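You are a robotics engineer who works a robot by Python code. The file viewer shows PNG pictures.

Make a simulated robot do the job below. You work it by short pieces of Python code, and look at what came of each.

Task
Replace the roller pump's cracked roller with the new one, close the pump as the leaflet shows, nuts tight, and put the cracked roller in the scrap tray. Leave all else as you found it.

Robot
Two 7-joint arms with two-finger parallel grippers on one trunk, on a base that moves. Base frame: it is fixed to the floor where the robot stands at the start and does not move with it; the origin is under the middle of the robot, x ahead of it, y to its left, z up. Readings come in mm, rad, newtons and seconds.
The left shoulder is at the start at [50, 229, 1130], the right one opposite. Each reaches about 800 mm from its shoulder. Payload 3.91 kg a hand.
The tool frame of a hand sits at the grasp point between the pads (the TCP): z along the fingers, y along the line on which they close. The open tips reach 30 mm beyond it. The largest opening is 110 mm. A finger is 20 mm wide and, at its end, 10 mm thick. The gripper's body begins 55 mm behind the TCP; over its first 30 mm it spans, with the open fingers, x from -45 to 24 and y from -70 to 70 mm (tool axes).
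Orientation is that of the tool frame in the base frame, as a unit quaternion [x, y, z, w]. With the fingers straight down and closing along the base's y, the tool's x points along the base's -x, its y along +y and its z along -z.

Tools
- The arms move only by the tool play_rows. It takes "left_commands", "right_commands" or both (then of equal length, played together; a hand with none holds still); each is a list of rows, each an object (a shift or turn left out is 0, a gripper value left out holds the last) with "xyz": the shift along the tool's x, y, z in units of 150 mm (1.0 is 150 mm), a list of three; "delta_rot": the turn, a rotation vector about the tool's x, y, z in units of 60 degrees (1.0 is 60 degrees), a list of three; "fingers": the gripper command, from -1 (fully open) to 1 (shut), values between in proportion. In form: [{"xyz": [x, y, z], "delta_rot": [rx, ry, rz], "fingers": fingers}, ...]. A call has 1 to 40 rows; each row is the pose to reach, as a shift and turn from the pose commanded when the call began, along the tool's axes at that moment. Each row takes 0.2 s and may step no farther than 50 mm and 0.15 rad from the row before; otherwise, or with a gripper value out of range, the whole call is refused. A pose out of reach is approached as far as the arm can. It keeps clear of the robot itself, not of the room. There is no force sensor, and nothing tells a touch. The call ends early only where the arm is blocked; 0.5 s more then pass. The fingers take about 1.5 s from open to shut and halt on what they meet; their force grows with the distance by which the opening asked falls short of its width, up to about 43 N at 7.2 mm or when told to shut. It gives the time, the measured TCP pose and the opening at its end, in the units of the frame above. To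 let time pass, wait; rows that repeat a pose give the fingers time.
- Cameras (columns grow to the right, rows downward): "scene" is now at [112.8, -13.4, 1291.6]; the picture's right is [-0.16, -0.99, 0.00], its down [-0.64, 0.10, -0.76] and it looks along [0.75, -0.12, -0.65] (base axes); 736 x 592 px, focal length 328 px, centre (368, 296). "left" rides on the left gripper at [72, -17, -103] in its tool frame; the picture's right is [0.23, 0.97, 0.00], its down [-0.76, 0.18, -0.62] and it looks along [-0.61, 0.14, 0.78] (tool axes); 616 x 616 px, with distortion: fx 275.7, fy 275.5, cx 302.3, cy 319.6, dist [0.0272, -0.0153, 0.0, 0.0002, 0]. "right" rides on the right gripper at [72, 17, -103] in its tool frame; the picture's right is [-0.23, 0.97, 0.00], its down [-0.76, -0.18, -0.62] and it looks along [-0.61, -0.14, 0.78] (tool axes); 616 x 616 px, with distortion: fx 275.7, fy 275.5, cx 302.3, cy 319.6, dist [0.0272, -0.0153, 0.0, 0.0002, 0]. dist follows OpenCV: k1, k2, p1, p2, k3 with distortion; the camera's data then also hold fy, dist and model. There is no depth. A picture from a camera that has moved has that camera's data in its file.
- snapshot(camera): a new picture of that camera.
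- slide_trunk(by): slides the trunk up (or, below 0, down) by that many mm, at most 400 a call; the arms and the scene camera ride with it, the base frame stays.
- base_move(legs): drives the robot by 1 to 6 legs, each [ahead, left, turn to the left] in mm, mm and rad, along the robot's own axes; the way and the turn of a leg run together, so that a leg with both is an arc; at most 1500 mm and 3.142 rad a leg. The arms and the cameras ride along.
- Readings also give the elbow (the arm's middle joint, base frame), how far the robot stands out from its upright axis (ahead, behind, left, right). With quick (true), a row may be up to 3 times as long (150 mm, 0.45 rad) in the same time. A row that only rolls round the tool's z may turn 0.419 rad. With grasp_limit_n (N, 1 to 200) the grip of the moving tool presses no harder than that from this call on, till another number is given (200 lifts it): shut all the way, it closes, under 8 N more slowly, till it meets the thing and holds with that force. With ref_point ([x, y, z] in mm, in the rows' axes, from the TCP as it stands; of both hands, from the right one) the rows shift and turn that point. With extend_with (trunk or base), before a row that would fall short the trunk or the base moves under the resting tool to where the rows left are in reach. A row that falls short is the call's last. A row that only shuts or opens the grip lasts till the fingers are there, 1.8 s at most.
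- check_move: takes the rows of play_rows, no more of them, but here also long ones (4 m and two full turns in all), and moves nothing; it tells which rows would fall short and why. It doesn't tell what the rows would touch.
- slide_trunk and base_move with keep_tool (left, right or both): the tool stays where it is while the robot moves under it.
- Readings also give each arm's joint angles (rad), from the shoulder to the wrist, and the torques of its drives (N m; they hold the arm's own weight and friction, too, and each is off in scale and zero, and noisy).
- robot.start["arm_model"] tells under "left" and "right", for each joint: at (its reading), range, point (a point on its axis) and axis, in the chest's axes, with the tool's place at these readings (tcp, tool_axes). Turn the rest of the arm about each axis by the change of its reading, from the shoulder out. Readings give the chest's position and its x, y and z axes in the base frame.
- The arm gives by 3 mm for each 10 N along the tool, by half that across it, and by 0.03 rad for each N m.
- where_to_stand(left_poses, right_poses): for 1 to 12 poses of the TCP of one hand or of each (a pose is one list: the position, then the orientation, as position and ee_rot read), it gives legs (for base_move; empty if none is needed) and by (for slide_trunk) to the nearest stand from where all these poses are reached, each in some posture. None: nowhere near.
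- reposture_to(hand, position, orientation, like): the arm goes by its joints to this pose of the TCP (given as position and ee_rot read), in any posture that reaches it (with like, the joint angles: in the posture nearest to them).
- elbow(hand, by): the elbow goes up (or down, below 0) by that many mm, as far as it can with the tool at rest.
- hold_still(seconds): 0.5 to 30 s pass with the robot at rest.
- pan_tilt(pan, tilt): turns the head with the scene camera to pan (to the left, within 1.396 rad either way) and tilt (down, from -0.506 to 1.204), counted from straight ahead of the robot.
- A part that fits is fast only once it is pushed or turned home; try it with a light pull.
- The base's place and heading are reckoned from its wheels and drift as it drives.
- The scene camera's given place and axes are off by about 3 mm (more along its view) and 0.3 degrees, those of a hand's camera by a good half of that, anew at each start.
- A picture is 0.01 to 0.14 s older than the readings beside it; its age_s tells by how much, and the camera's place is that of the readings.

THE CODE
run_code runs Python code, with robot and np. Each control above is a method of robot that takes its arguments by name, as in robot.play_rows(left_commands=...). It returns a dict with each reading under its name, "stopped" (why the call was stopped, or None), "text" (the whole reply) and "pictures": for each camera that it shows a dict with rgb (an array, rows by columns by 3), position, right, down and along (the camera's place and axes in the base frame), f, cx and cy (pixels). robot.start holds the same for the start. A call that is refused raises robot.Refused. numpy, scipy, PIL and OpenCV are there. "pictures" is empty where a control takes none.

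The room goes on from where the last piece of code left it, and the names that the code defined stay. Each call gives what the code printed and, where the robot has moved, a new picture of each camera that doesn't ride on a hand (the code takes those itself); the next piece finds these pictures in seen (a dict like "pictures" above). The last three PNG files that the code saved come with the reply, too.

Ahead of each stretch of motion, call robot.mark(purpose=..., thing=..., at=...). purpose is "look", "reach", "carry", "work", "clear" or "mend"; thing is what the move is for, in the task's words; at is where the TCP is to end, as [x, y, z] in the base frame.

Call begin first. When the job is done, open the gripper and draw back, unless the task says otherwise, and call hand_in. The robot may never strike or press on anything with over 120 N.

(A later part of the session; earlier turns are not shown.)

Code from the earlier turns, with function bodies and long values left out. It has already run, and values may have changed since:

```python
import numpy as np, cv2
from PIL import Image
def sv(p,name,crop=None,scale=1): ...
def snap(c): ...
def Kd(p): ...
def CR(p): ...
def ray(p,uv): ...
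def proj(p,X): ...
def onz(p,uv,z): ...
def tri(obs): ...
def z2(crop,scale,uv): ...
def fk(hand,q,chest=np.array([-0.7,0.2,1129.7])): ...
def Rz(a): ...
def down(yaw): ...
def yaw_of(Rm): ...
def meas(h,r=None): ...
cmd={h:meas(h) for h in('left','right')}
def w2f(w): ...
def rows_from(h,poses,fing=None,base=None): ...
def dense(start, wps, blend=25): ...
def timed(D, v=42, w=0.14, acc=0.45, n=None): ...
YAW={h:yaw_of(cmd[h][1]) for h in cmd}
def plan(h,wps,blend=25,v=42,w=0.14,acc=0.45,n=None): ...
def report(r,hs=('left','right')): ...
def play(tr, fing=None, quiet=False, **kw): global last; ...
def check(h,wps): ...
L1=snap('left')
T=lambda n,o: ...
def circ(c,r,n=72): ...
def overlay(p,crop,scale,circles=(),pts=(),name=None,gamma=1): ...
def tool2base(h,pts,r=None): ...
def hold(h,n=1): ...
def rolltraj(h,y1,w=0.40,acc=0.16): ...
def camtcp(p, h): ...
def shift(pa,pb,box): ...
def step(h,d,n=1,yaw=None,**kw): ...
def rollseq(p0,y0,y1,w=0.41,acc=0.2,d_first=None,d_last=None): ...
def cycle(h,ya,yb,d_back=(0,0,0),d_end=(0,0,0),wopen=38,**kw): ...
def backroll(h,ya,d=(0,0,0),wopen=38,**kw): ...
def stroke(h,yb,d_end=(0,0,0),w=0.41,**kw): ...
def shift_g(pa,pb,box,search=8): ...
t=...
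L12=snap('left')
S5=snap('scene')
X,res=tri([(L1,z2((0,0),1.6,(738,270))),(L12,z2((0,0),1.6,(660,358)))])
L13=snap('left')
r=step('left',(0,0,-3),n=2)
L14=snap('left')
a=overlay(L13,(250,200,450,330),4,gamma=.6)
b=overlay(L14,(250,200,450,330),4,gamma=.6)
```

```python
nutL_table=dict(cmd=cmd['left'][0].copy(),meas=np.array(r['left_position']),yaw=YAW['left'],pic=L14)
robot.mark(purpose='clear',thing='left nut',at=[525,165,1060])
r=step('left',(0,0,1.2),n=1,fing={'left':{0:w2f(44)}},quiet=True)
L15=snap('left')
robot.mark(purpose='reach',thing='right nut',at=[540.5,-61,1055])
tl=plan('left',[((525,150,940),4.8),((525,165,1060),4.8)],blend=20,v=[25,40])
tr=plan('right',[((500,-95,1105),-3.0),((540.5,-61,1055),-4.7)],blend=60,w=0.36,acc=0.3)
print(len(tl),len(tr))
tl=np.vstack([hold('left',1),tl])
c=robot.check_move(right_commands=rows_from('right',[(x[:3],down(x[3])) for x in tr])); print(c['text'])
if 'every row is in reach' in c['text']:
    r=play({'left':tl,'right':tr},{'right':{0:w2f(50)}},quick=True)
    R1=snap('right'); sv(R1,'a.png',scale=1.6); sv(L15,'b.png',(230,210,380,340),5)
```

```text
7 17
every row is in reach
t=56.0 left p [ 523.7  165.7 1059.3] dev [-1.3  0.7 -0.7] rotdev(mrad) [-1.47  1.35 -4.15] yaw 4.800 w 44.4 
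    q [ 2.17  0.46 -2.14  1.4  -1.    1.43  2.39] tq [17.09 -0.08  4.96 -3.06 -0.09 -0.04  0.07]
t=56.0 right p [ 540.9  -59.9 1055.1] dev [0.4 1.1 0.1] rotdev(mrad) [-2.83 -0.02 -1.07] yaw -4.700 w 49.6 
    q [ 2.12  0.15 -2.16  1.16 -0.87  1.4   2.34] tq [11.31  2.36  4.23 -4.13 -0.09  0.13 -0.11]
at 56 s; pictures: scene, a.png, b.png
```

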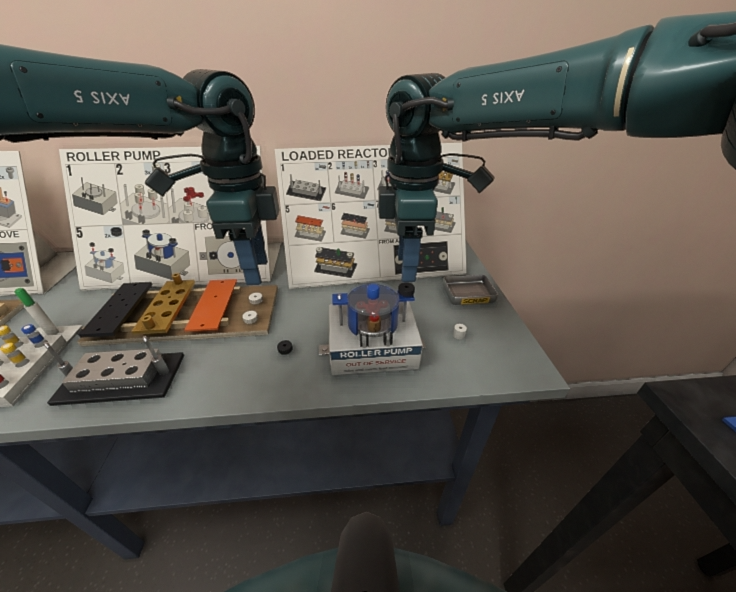

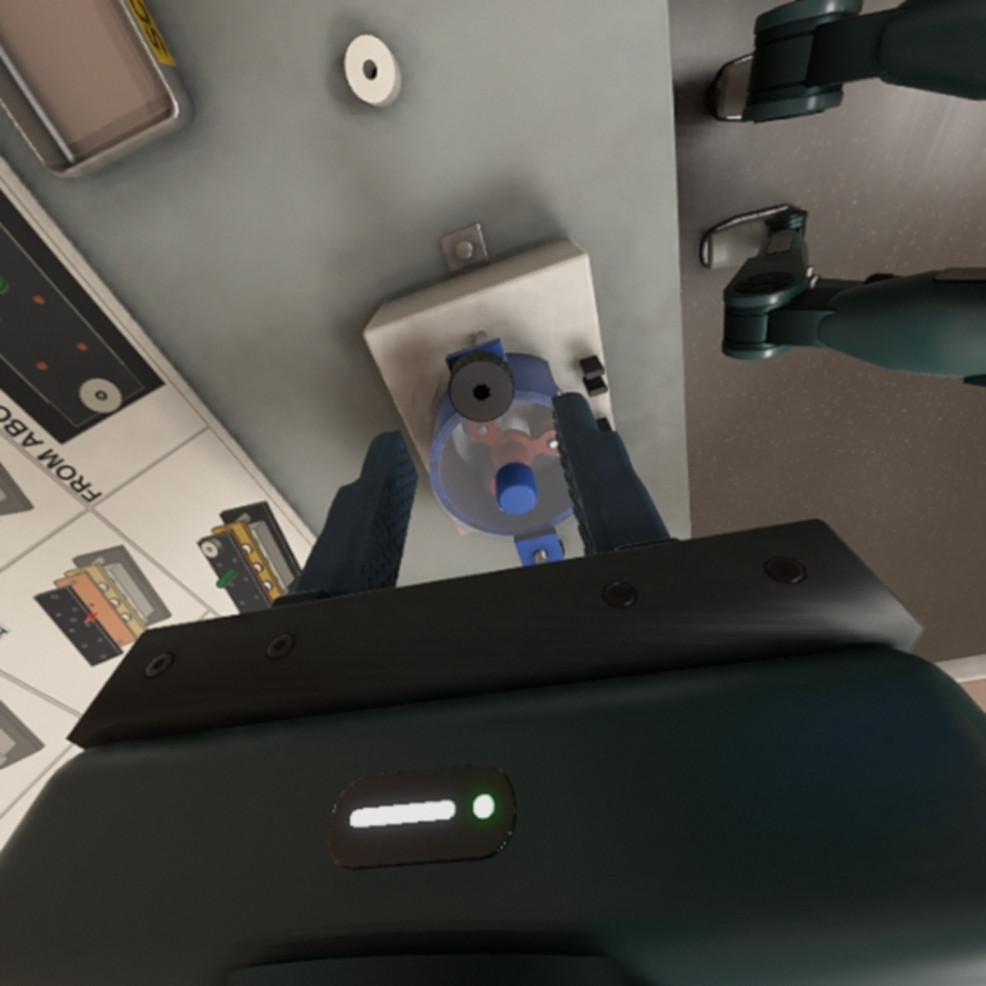

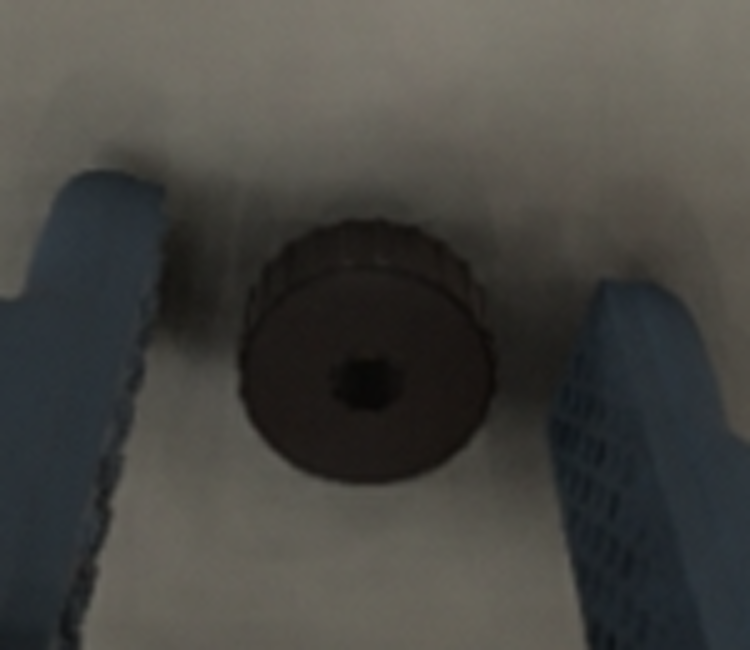

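```python
w=r['right_width']/2
pts=tool2base('right',[[x,y,z] for x in(-10,10) for y in(-w,w) for z in (30,)]+[[0,0,30]])
overlay(R1,(200,190,420,370),7,[((540.7,-61,994),13),((540.7,-61,994),3.2),((535.3,-7.3,1000),9)],pts=pts,name='a.png',gamma=.6)
```

```text
at 56 s; pictures: a.png
```

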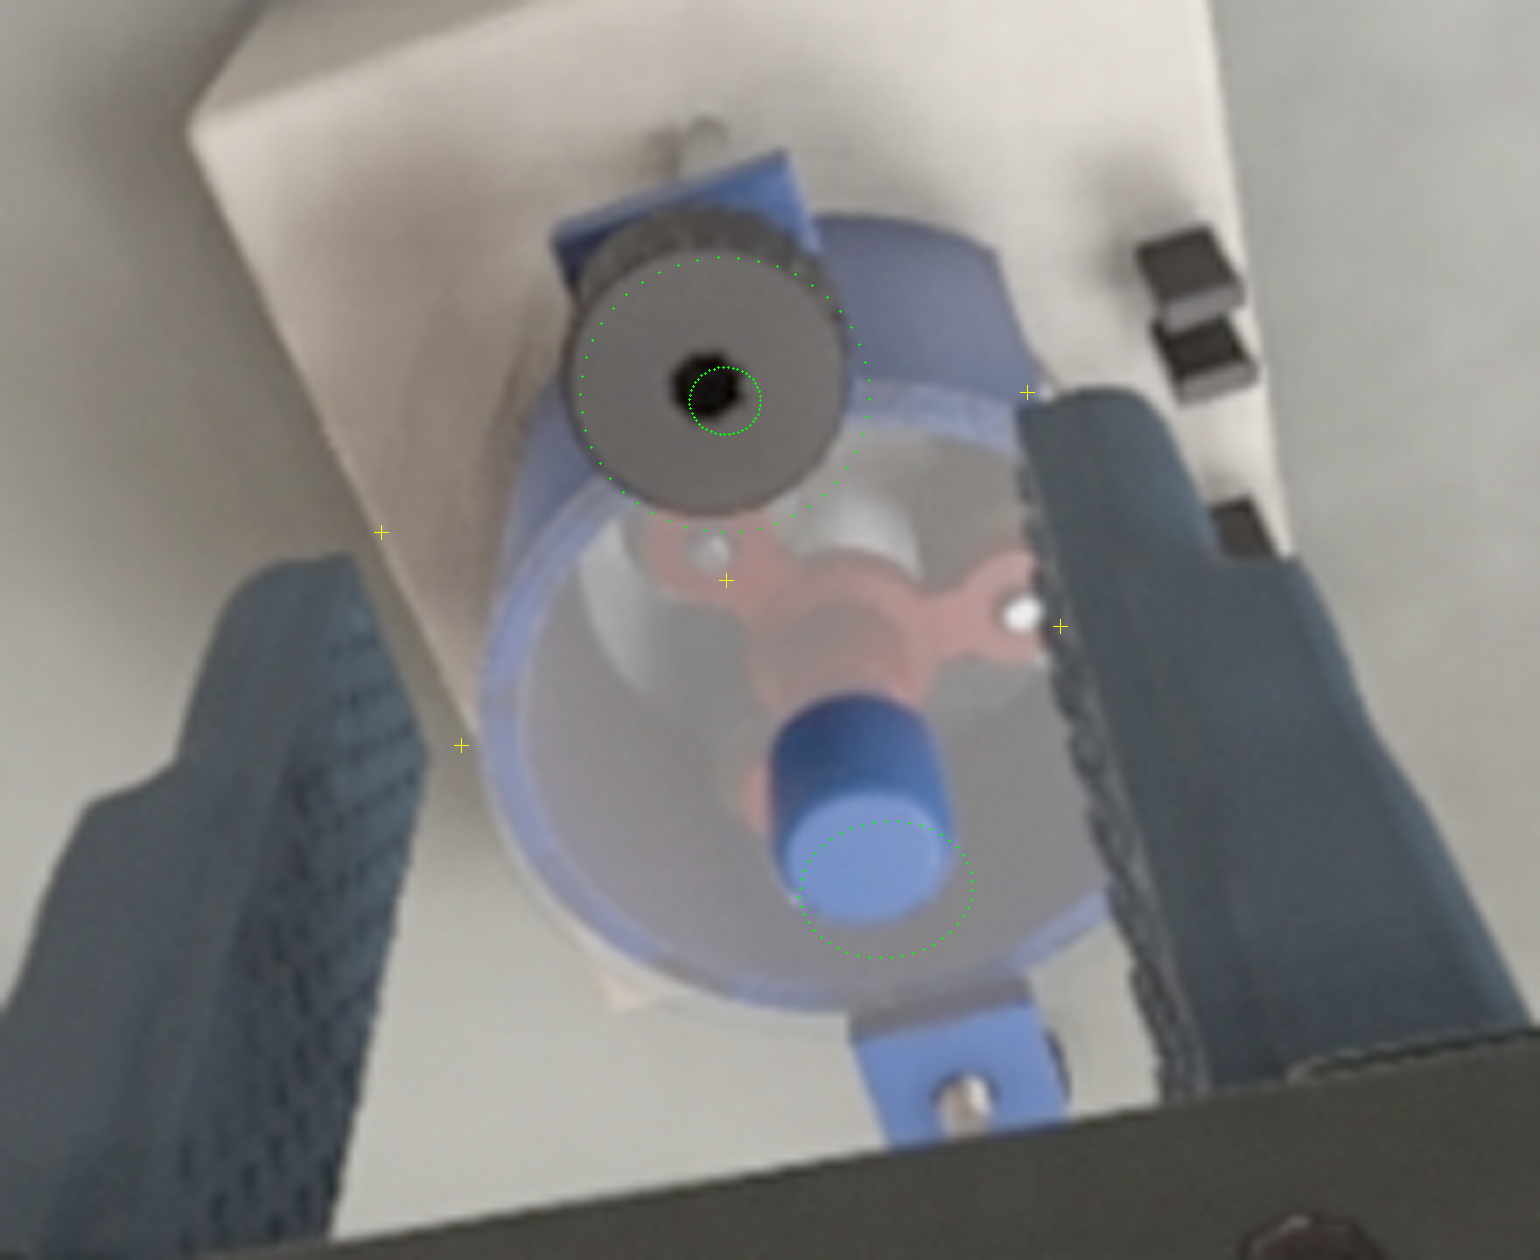

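```python
robot.mark(purpose='reach',thing='right nut',at=[540.6,-62,1014])
t=plan('right',[((540.3,-63,1014),-5.15)],v=20)
r=play({'right':t})
R2=snap('right')
w=r['right_width']/2
pts=tool2base('right',[[x,y,z] for x in(-10,10) for y in(-w,w) for z in (30,)]+[[0,0,30],[0,0,20]])
overlay(R2,(200,190,420,370),7,pts=pts,name='a.png',gamma=.6)
```

```text
t=57.4 right p [ 539.9  -63.1 1013.5] dev [-0.4 -0.1 -0.5] rotdev(mrad) [-3.84  2.3   1.19] yaw -5.150 w 49.6 
    q [ 2.1   0.14 -2.25  1.22 -0.84  1.28  2.79] tq [11.7   2.05  3.56 -4.19 -0.05  0.02  0.02]
at 57 s; pictures: scene, a.png
```

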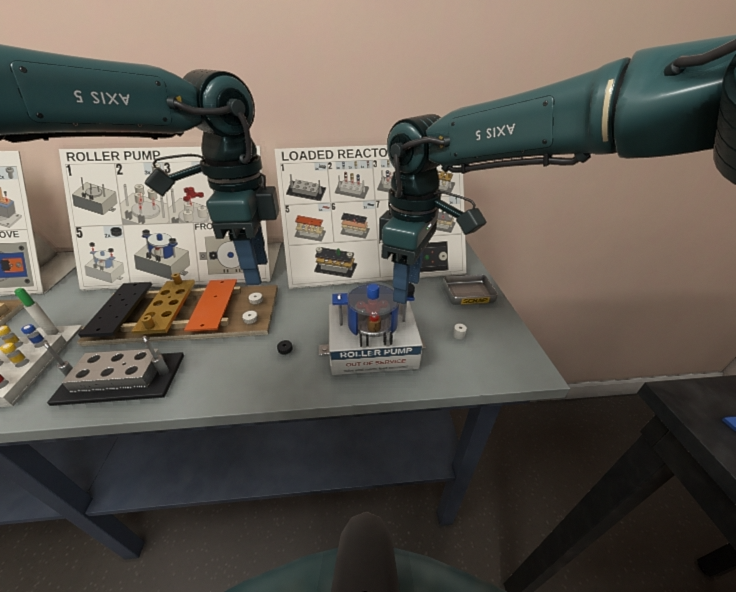

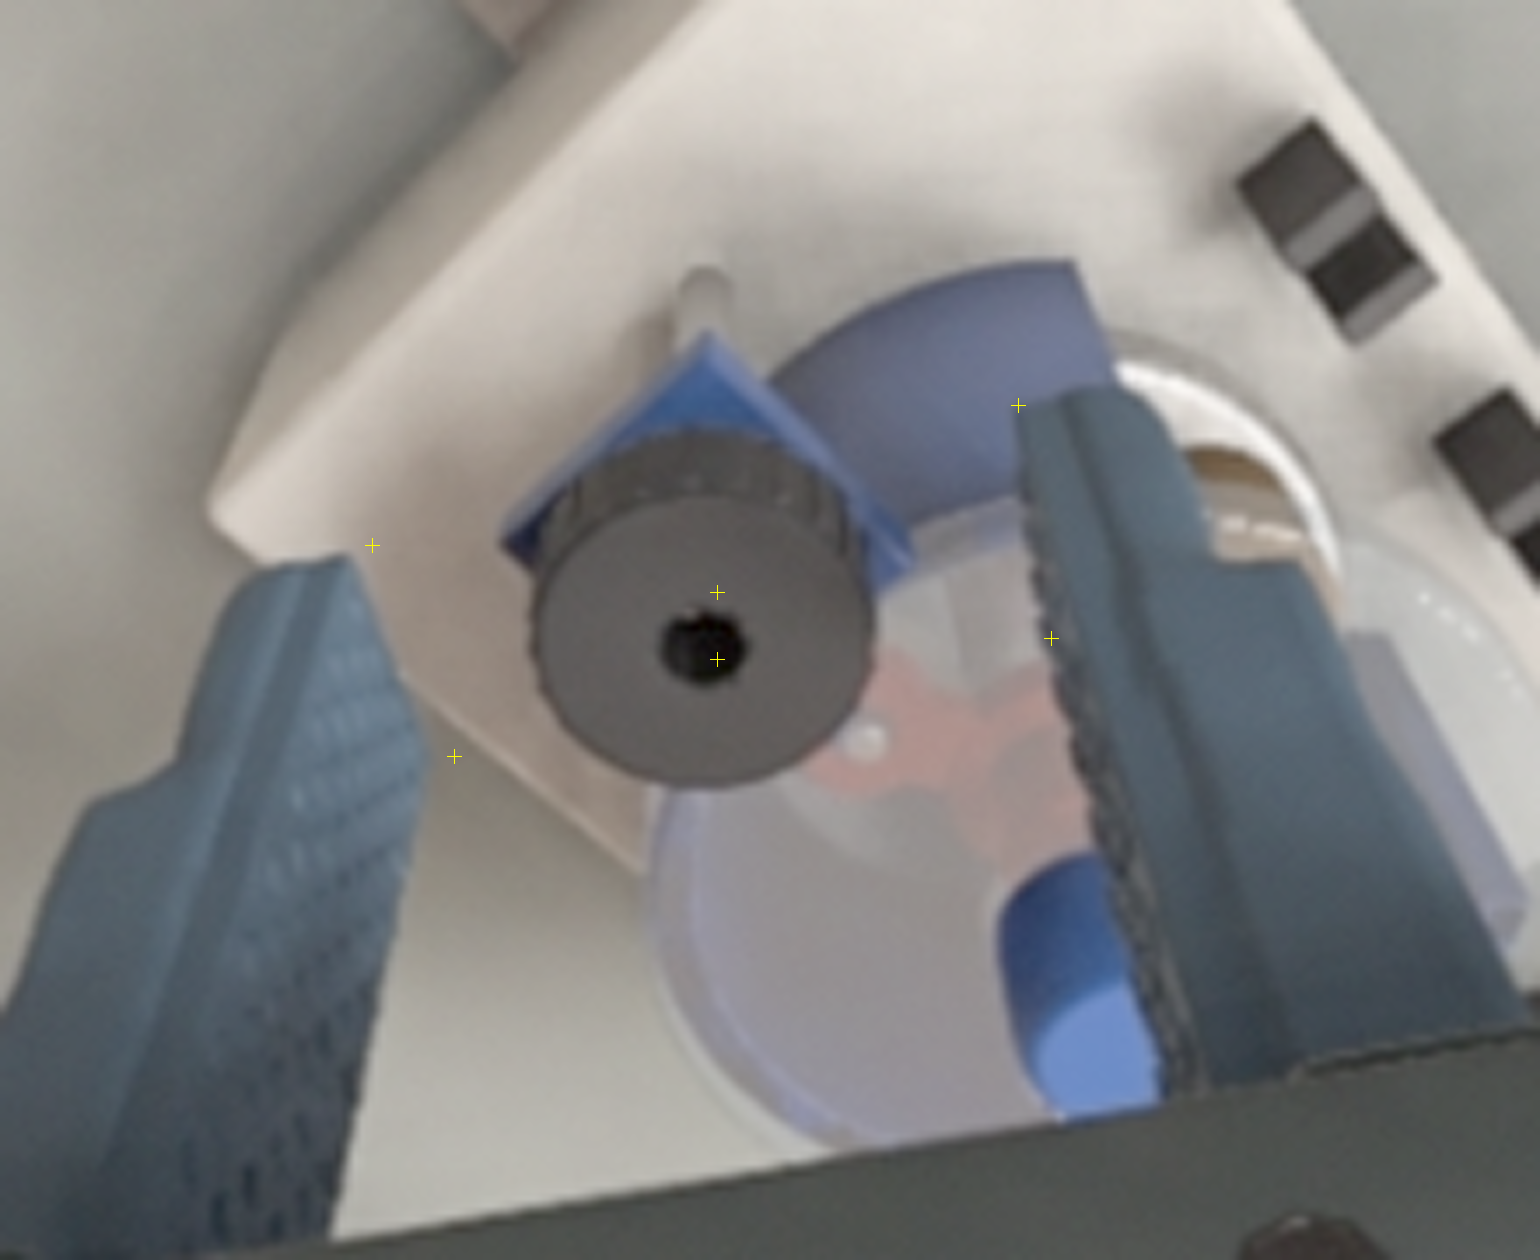

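```python
robot.mark(purpose='work',thing='right nut',at=[540.3,-63,1018])
r=stroke('right',0.65,(0,0,0.8))
R3=snap('right'); 
r=backroll('right',-5.15,(0,0,0))
R4=snap('right')
print('hole',shift_g(R2,R4,(289,271,312,293)),'ear',shift_g(R2,R4,(290,233,312,248)))
a=overlay(R3,(230,210,380,340),6,gamma=.6); b=overlay(R4,(230,210,380,340),6,gamma=.6)
Image.fromarray(np.hstack([a,b])).save('a.png')
```

```text
t=61.8 right p [ 540.4  -62.5 1015.9] dev [0.1 0.5 1.1] rotdev(mrad) [ 4.43 -0.62  3.62] yaw 0.650 w 23.5 
    q [ 1.77  0.27 -1.66  1.22 -1.37  1.6  -2.85] tq [10.57  1.71  4.22 -0.37 -0.12  0.06 -0.04]
t=66.2 right p [ 540.1  -62.3 1014.8] dev [-0.2  0.7  0. ] rotdev(mrad) [ 1.07 -1.69  1.19] yaw -5.150 w 37.7 
    q [ 2.11  0.14 -2.25  1.23 -0.84  1.28  2.79] tq [11.69  2.33  3.02 -4.01 -0.11 -0.06 -0.02]
hole (array([-0.35,  1.07], dtype=float32), 0.982) ear (array([-0.26,  0.28], dtype=float32), 0.975)
at 66 s; pictures: scene, a.png
```

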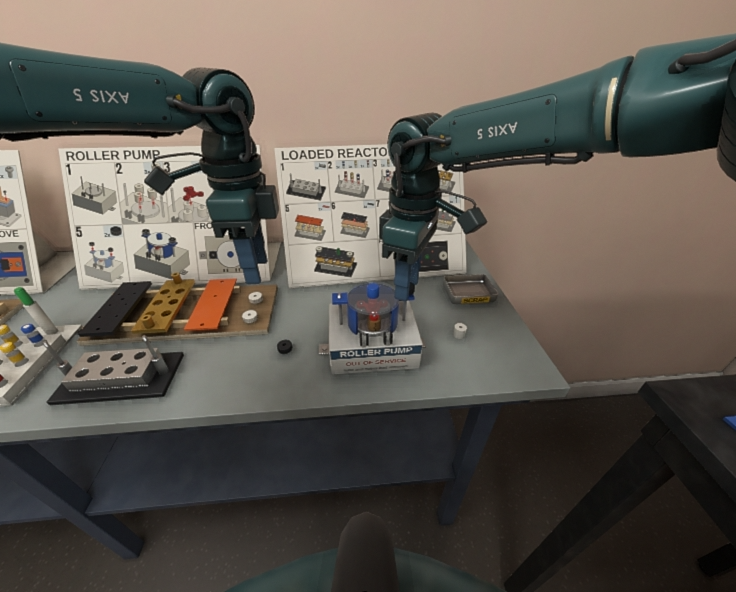

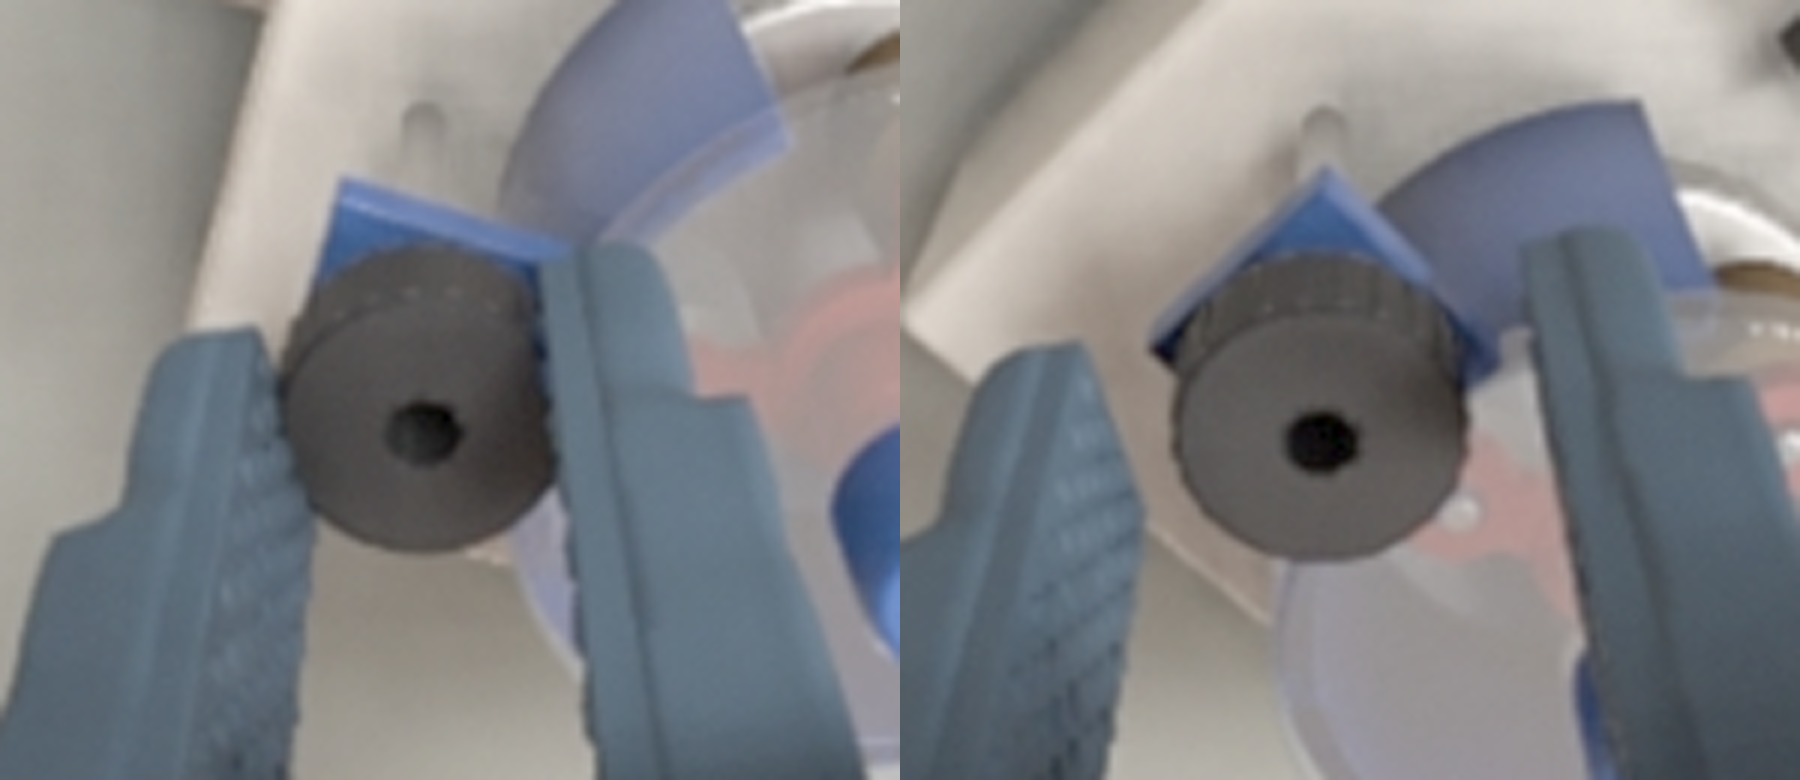

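```python
r=stroke('right',0.65,(0,0,0.8)); prevR=snap('right'); nstroke=2; zprev=r['right_position'][2]
zc=cmd['right'][0][2]
for k in range(3):
    r=backroll('right',-5.15,(0,0,zc-0.3+0.5*k-cmd['right'][0][2]))
    zg=r['right_position'][2]
    r=stroke('right',0.65,(0,0,(zg+5.0-cmd['right'][0][2]) if k>0 else 1.0)); nstroke+=1
    Rn=snap('right')
    e=shift_g(prevR,Rn,(280,234,302,248))[0]; hh=shift_g(prevR,Rn,(289,272,312,293))[0]
    rise=-e[1]/0.76+hh[1]/1.0
    print('stroke',nstroke,'ear',e,'hole',hh,'nut rise',rise)
    a=overlay(prevR,(230,210,380,340),6,gamma=.6); b=overlay(Rn,(230,210,380,340),6,gamma=.6)
    Image.fromarray(np.hstack([a,b])).save('a.png')
    prevR=Rn; zprev=r['right_position'][2]
    if rise>1.7 or rise<0.2 or (k>0 and zprev-cmd['right'][0][2]>-2.2): break
```

```text
t=70.6 right p [ 541.   -62.6 1015.5] dev [ 0.7  0.4 -0.1] rotdev(mrad) [-3.17  3.15 -2.7 ] yaw 0.650 w 24.6 
    q [ 1.77  0.27 -1.66  1.22 -1.38  1.61 -2.85] tq [11.49  1.98  4.86 -0.56 -0.2   0.1  -0.07]
t=74.8 right p [ 541.2  -62.7 1015.5] dev [0.9 0.3 0.2] rotdev(mrad) [-4.45 -0.46 -1.57] yaw -5.150 w 38.5 
    q [ 2.1   0.15 -2.23  1.22 -0.86  1.29  2.8 ] tq [11.73  1.95  3.58 -4.02 -0.06  0.06 -0.05]
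t=79.2 right p [ 539.5  -62.2 1016.2] dev [-0.8  0.8 -0.1] rotdev(mrad) [-1.26 -2.53 -2.7 ] yaw 0.650 w 25.1 
    q [ 1.77  0.27 -1.65  1.22 -1.39  1.61 -2.84] tq [11.36  1.64  4.93 -0.05  0.33  0.62 -0.13]
stroke 3 ear [ 0.07 -1.17] hole [-0.19 -0.35] nut rise 1.1851718
t=83.4 right p [ 539.3  -62.3 1015.7] dev [-1.   0.7 -0.1] rotdev(mrad) [ 0.46 -4.45  0.12] yaw -5.150 w 37.9 
    q [ 2.1   0.15 -2.23  1.22 -0.86  1.29  2.8 ] tq [11.64  1.89  3.62 -4.05 -0.05  0.01 -0.06]
t=87.8 right p [ 539.5  -62.2 1016.7] dev [-0.8  0.8 -4. ] rotdev(mrad) [-0.62 -4.43 -0.81] yaw 0.650 w 24.5 
    q [ 1.78  0.27 -1.66  1.22 -1.38  1.61 -2.84] tq [14.43  0.48  6.9  -0.92  0.29  0.41 -0.13]
stroke 4 ear [ 0.09 -0.38] hole [0.04 0.58] nut rise 1.0718416
t=92.1 right p [ 539.4  -62.3 1016.3] dev [-0.9  0.7  0. ] rotdev(mrad) [ 2.76 -0.61 -1.57] yaw -5.150 w 38.5 
    q [ 2.1   0.15 -2.22  1.22 -0.86  1.3   2.8 ] tq [11.46  1.76  3.52 -4.16  0.    0.03 -0.01]
t=96.5 right p [ 539.7  -62.4 1020.7] dev [-0.6  0.6 -0.6] rotdev(mrad) [ 5.68  1.92 -0.81] yaw 0.650 w 23.8 
    q [ 1.78  0.27 -1.66  1.21 -1.36  1.62 -2.85] tq [11.99  0.91  4.97 -0.93 -0.03  0.11 -0.08]
stroke 5 ear [ 0.49 -2.01] hole [-0.1   0.21] nut rise 2.862744
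at 97 s; pictures: scene, a.png
```

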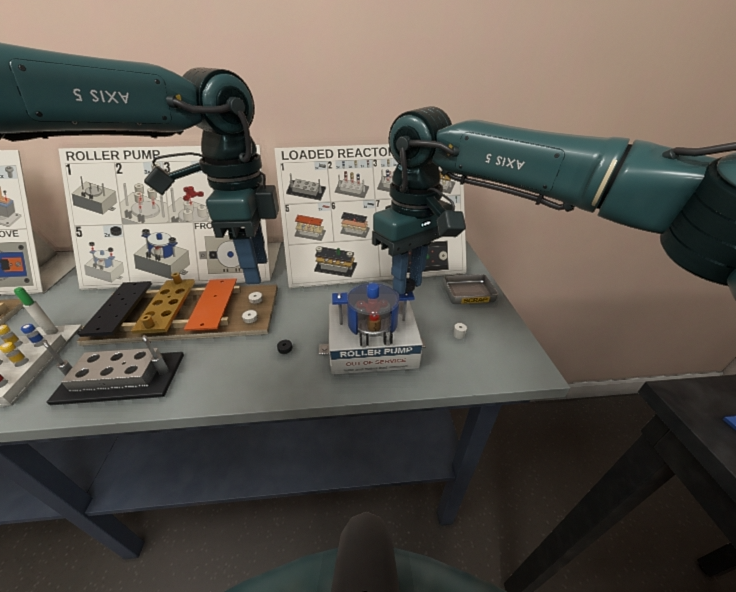

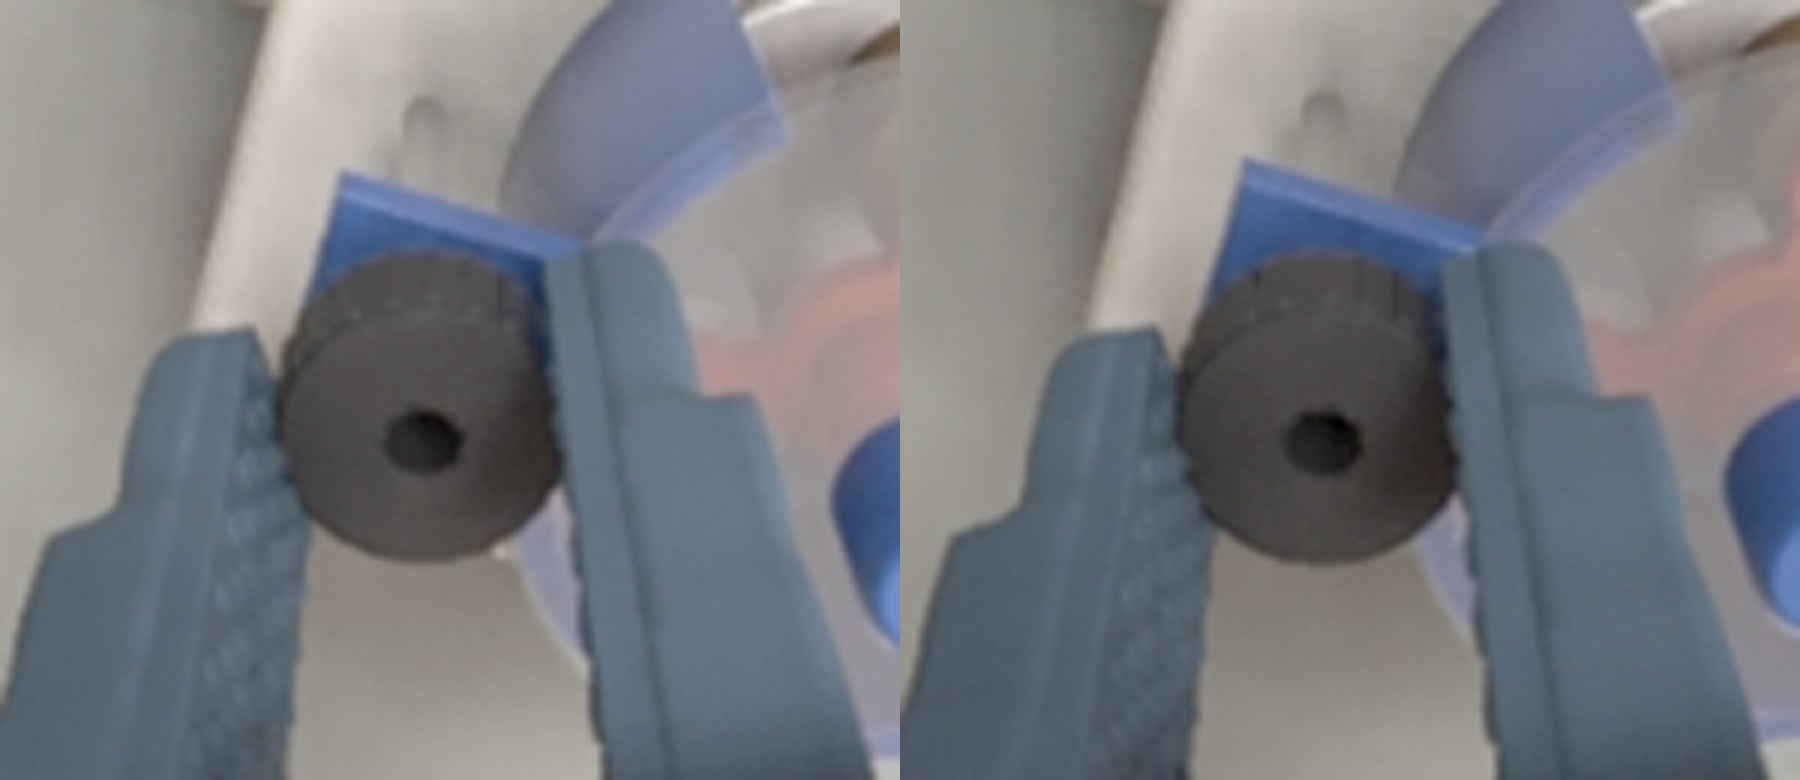

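```python
R5=prevR; nutR_cmd=cmd['right'][0].copy(); nutR_meas=np.array(r['right_position'])
robot.mark(purpose='carry',thing='right nut',at=[495,-200,894])
tr=plan('right',[((540.3,-63,1048),0.65),((500,-200,1035),0.2),((495,-200,925),0.1),((495,-200,897),0.1)],blend=[14,45,5],v=[20,42,42,16])
tl=plan('left',[((535,10,1070),4.8),((535,-8,1055),4.8)],blend=15,v=35)
print(len(tr),len(tl))
tl=np.vstack([hold('left',max(5,len(tr)-len(tl))),tl])
r=play({'right':tr,'left':tl},{'left':{5:w2f(40)}})
L16=snap('left'); R6=snap('right')
overlay(L16,(200,170,420,370),6,[((535,-8,997),8.5),((535,-8,979),8.5),((535,-8,979),43)],name='a.png',gamma=.7)
```

```text
11 7
t=99.3 right p [ 495.  -199.2  895.9] dev [ 0.   0.8 -1.1] rotdev(mrad) [-2.1   1.9   4.01] yaw 0.100 w 23.8 
    q [ 1.63  0.72 -1.8   1.63 -1.54  1.38 -2.34] tq [ 9.87  0.66  5.14  0.11  0.01 -0.06 -0.13]
t=99.3 left p [ 535.1   -9.6 1055.1] dev [ 0.1 -1.6  0.1] rotdev(mrad) [-1.47  1.35 -4.15] yaw 4.800 w 40.5 
    q [ 2.05 -0.01 -2.05  1.01 -0.91  1.47  2.52] tq [18.28  1.58  3.83 -3.75 -0.12 -0.07  0.1 ]
at 99 s; pictures: scene, a.png
```

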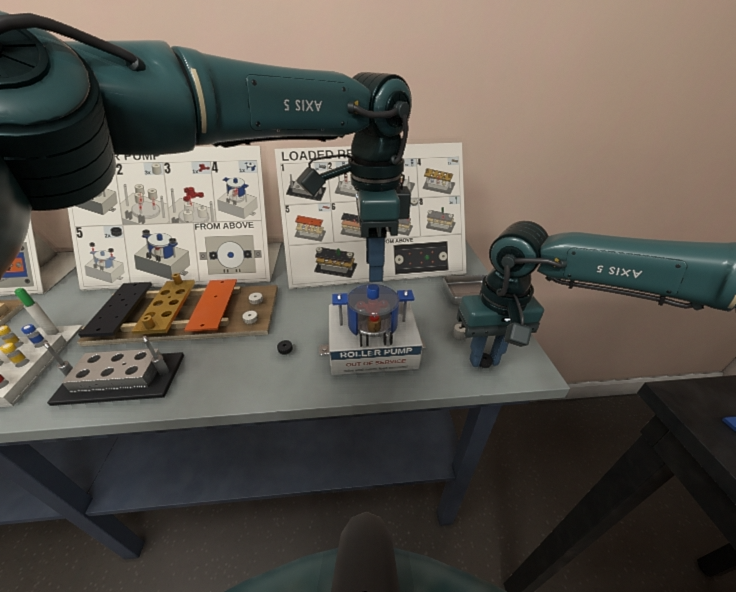

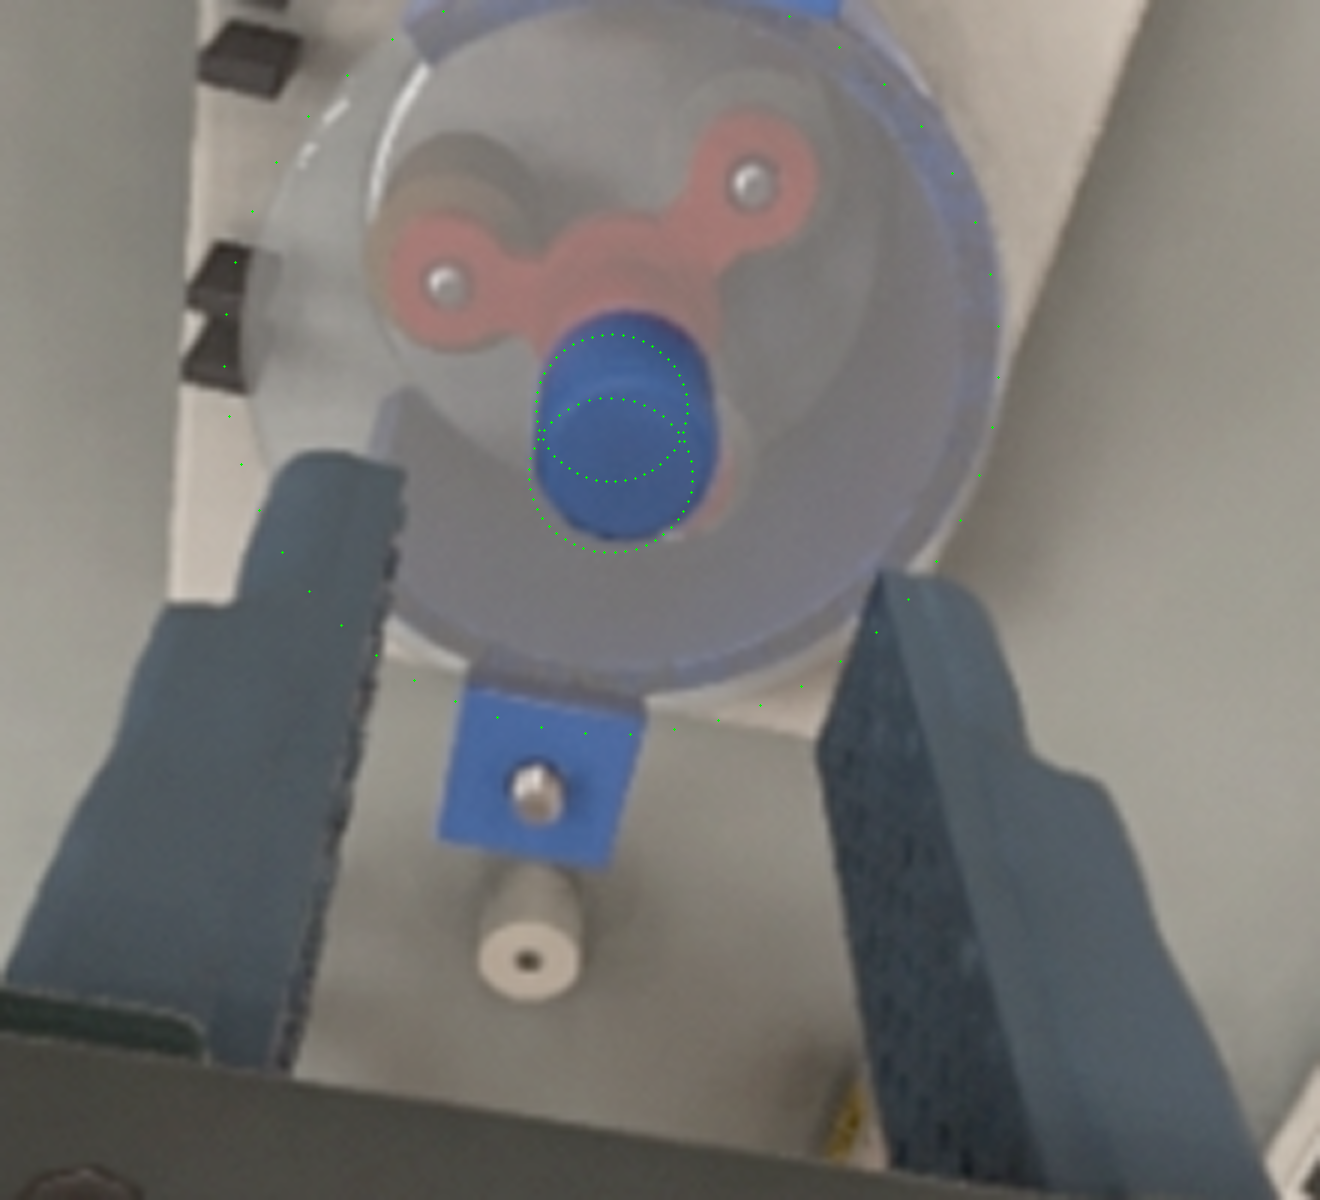

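```python
r=step('right',(0,0,-3.5),n=2)
R7=snap('right')
sv(R7,'a.png',scale=1.5)
overlay(L16,(150,80,450,380),5,name='b.png',gamma=.7);
```

```text
t=99.9 right p [ 494.1 -197.7  894.9] dev [-0.9  2.3  1.4] rotdev(mrad) [-2.   -0.1   4.01] yaw 0.100 w 23.8 
    q [ 1.63  0.72 -1.8   1.63 -1.54  1.38 -2.34] tq [ 8.82  1.24  4.66  0.33 -0.19 -0.2  -0.15]
at 100 s; pictures: scene, a.png, b.png
```

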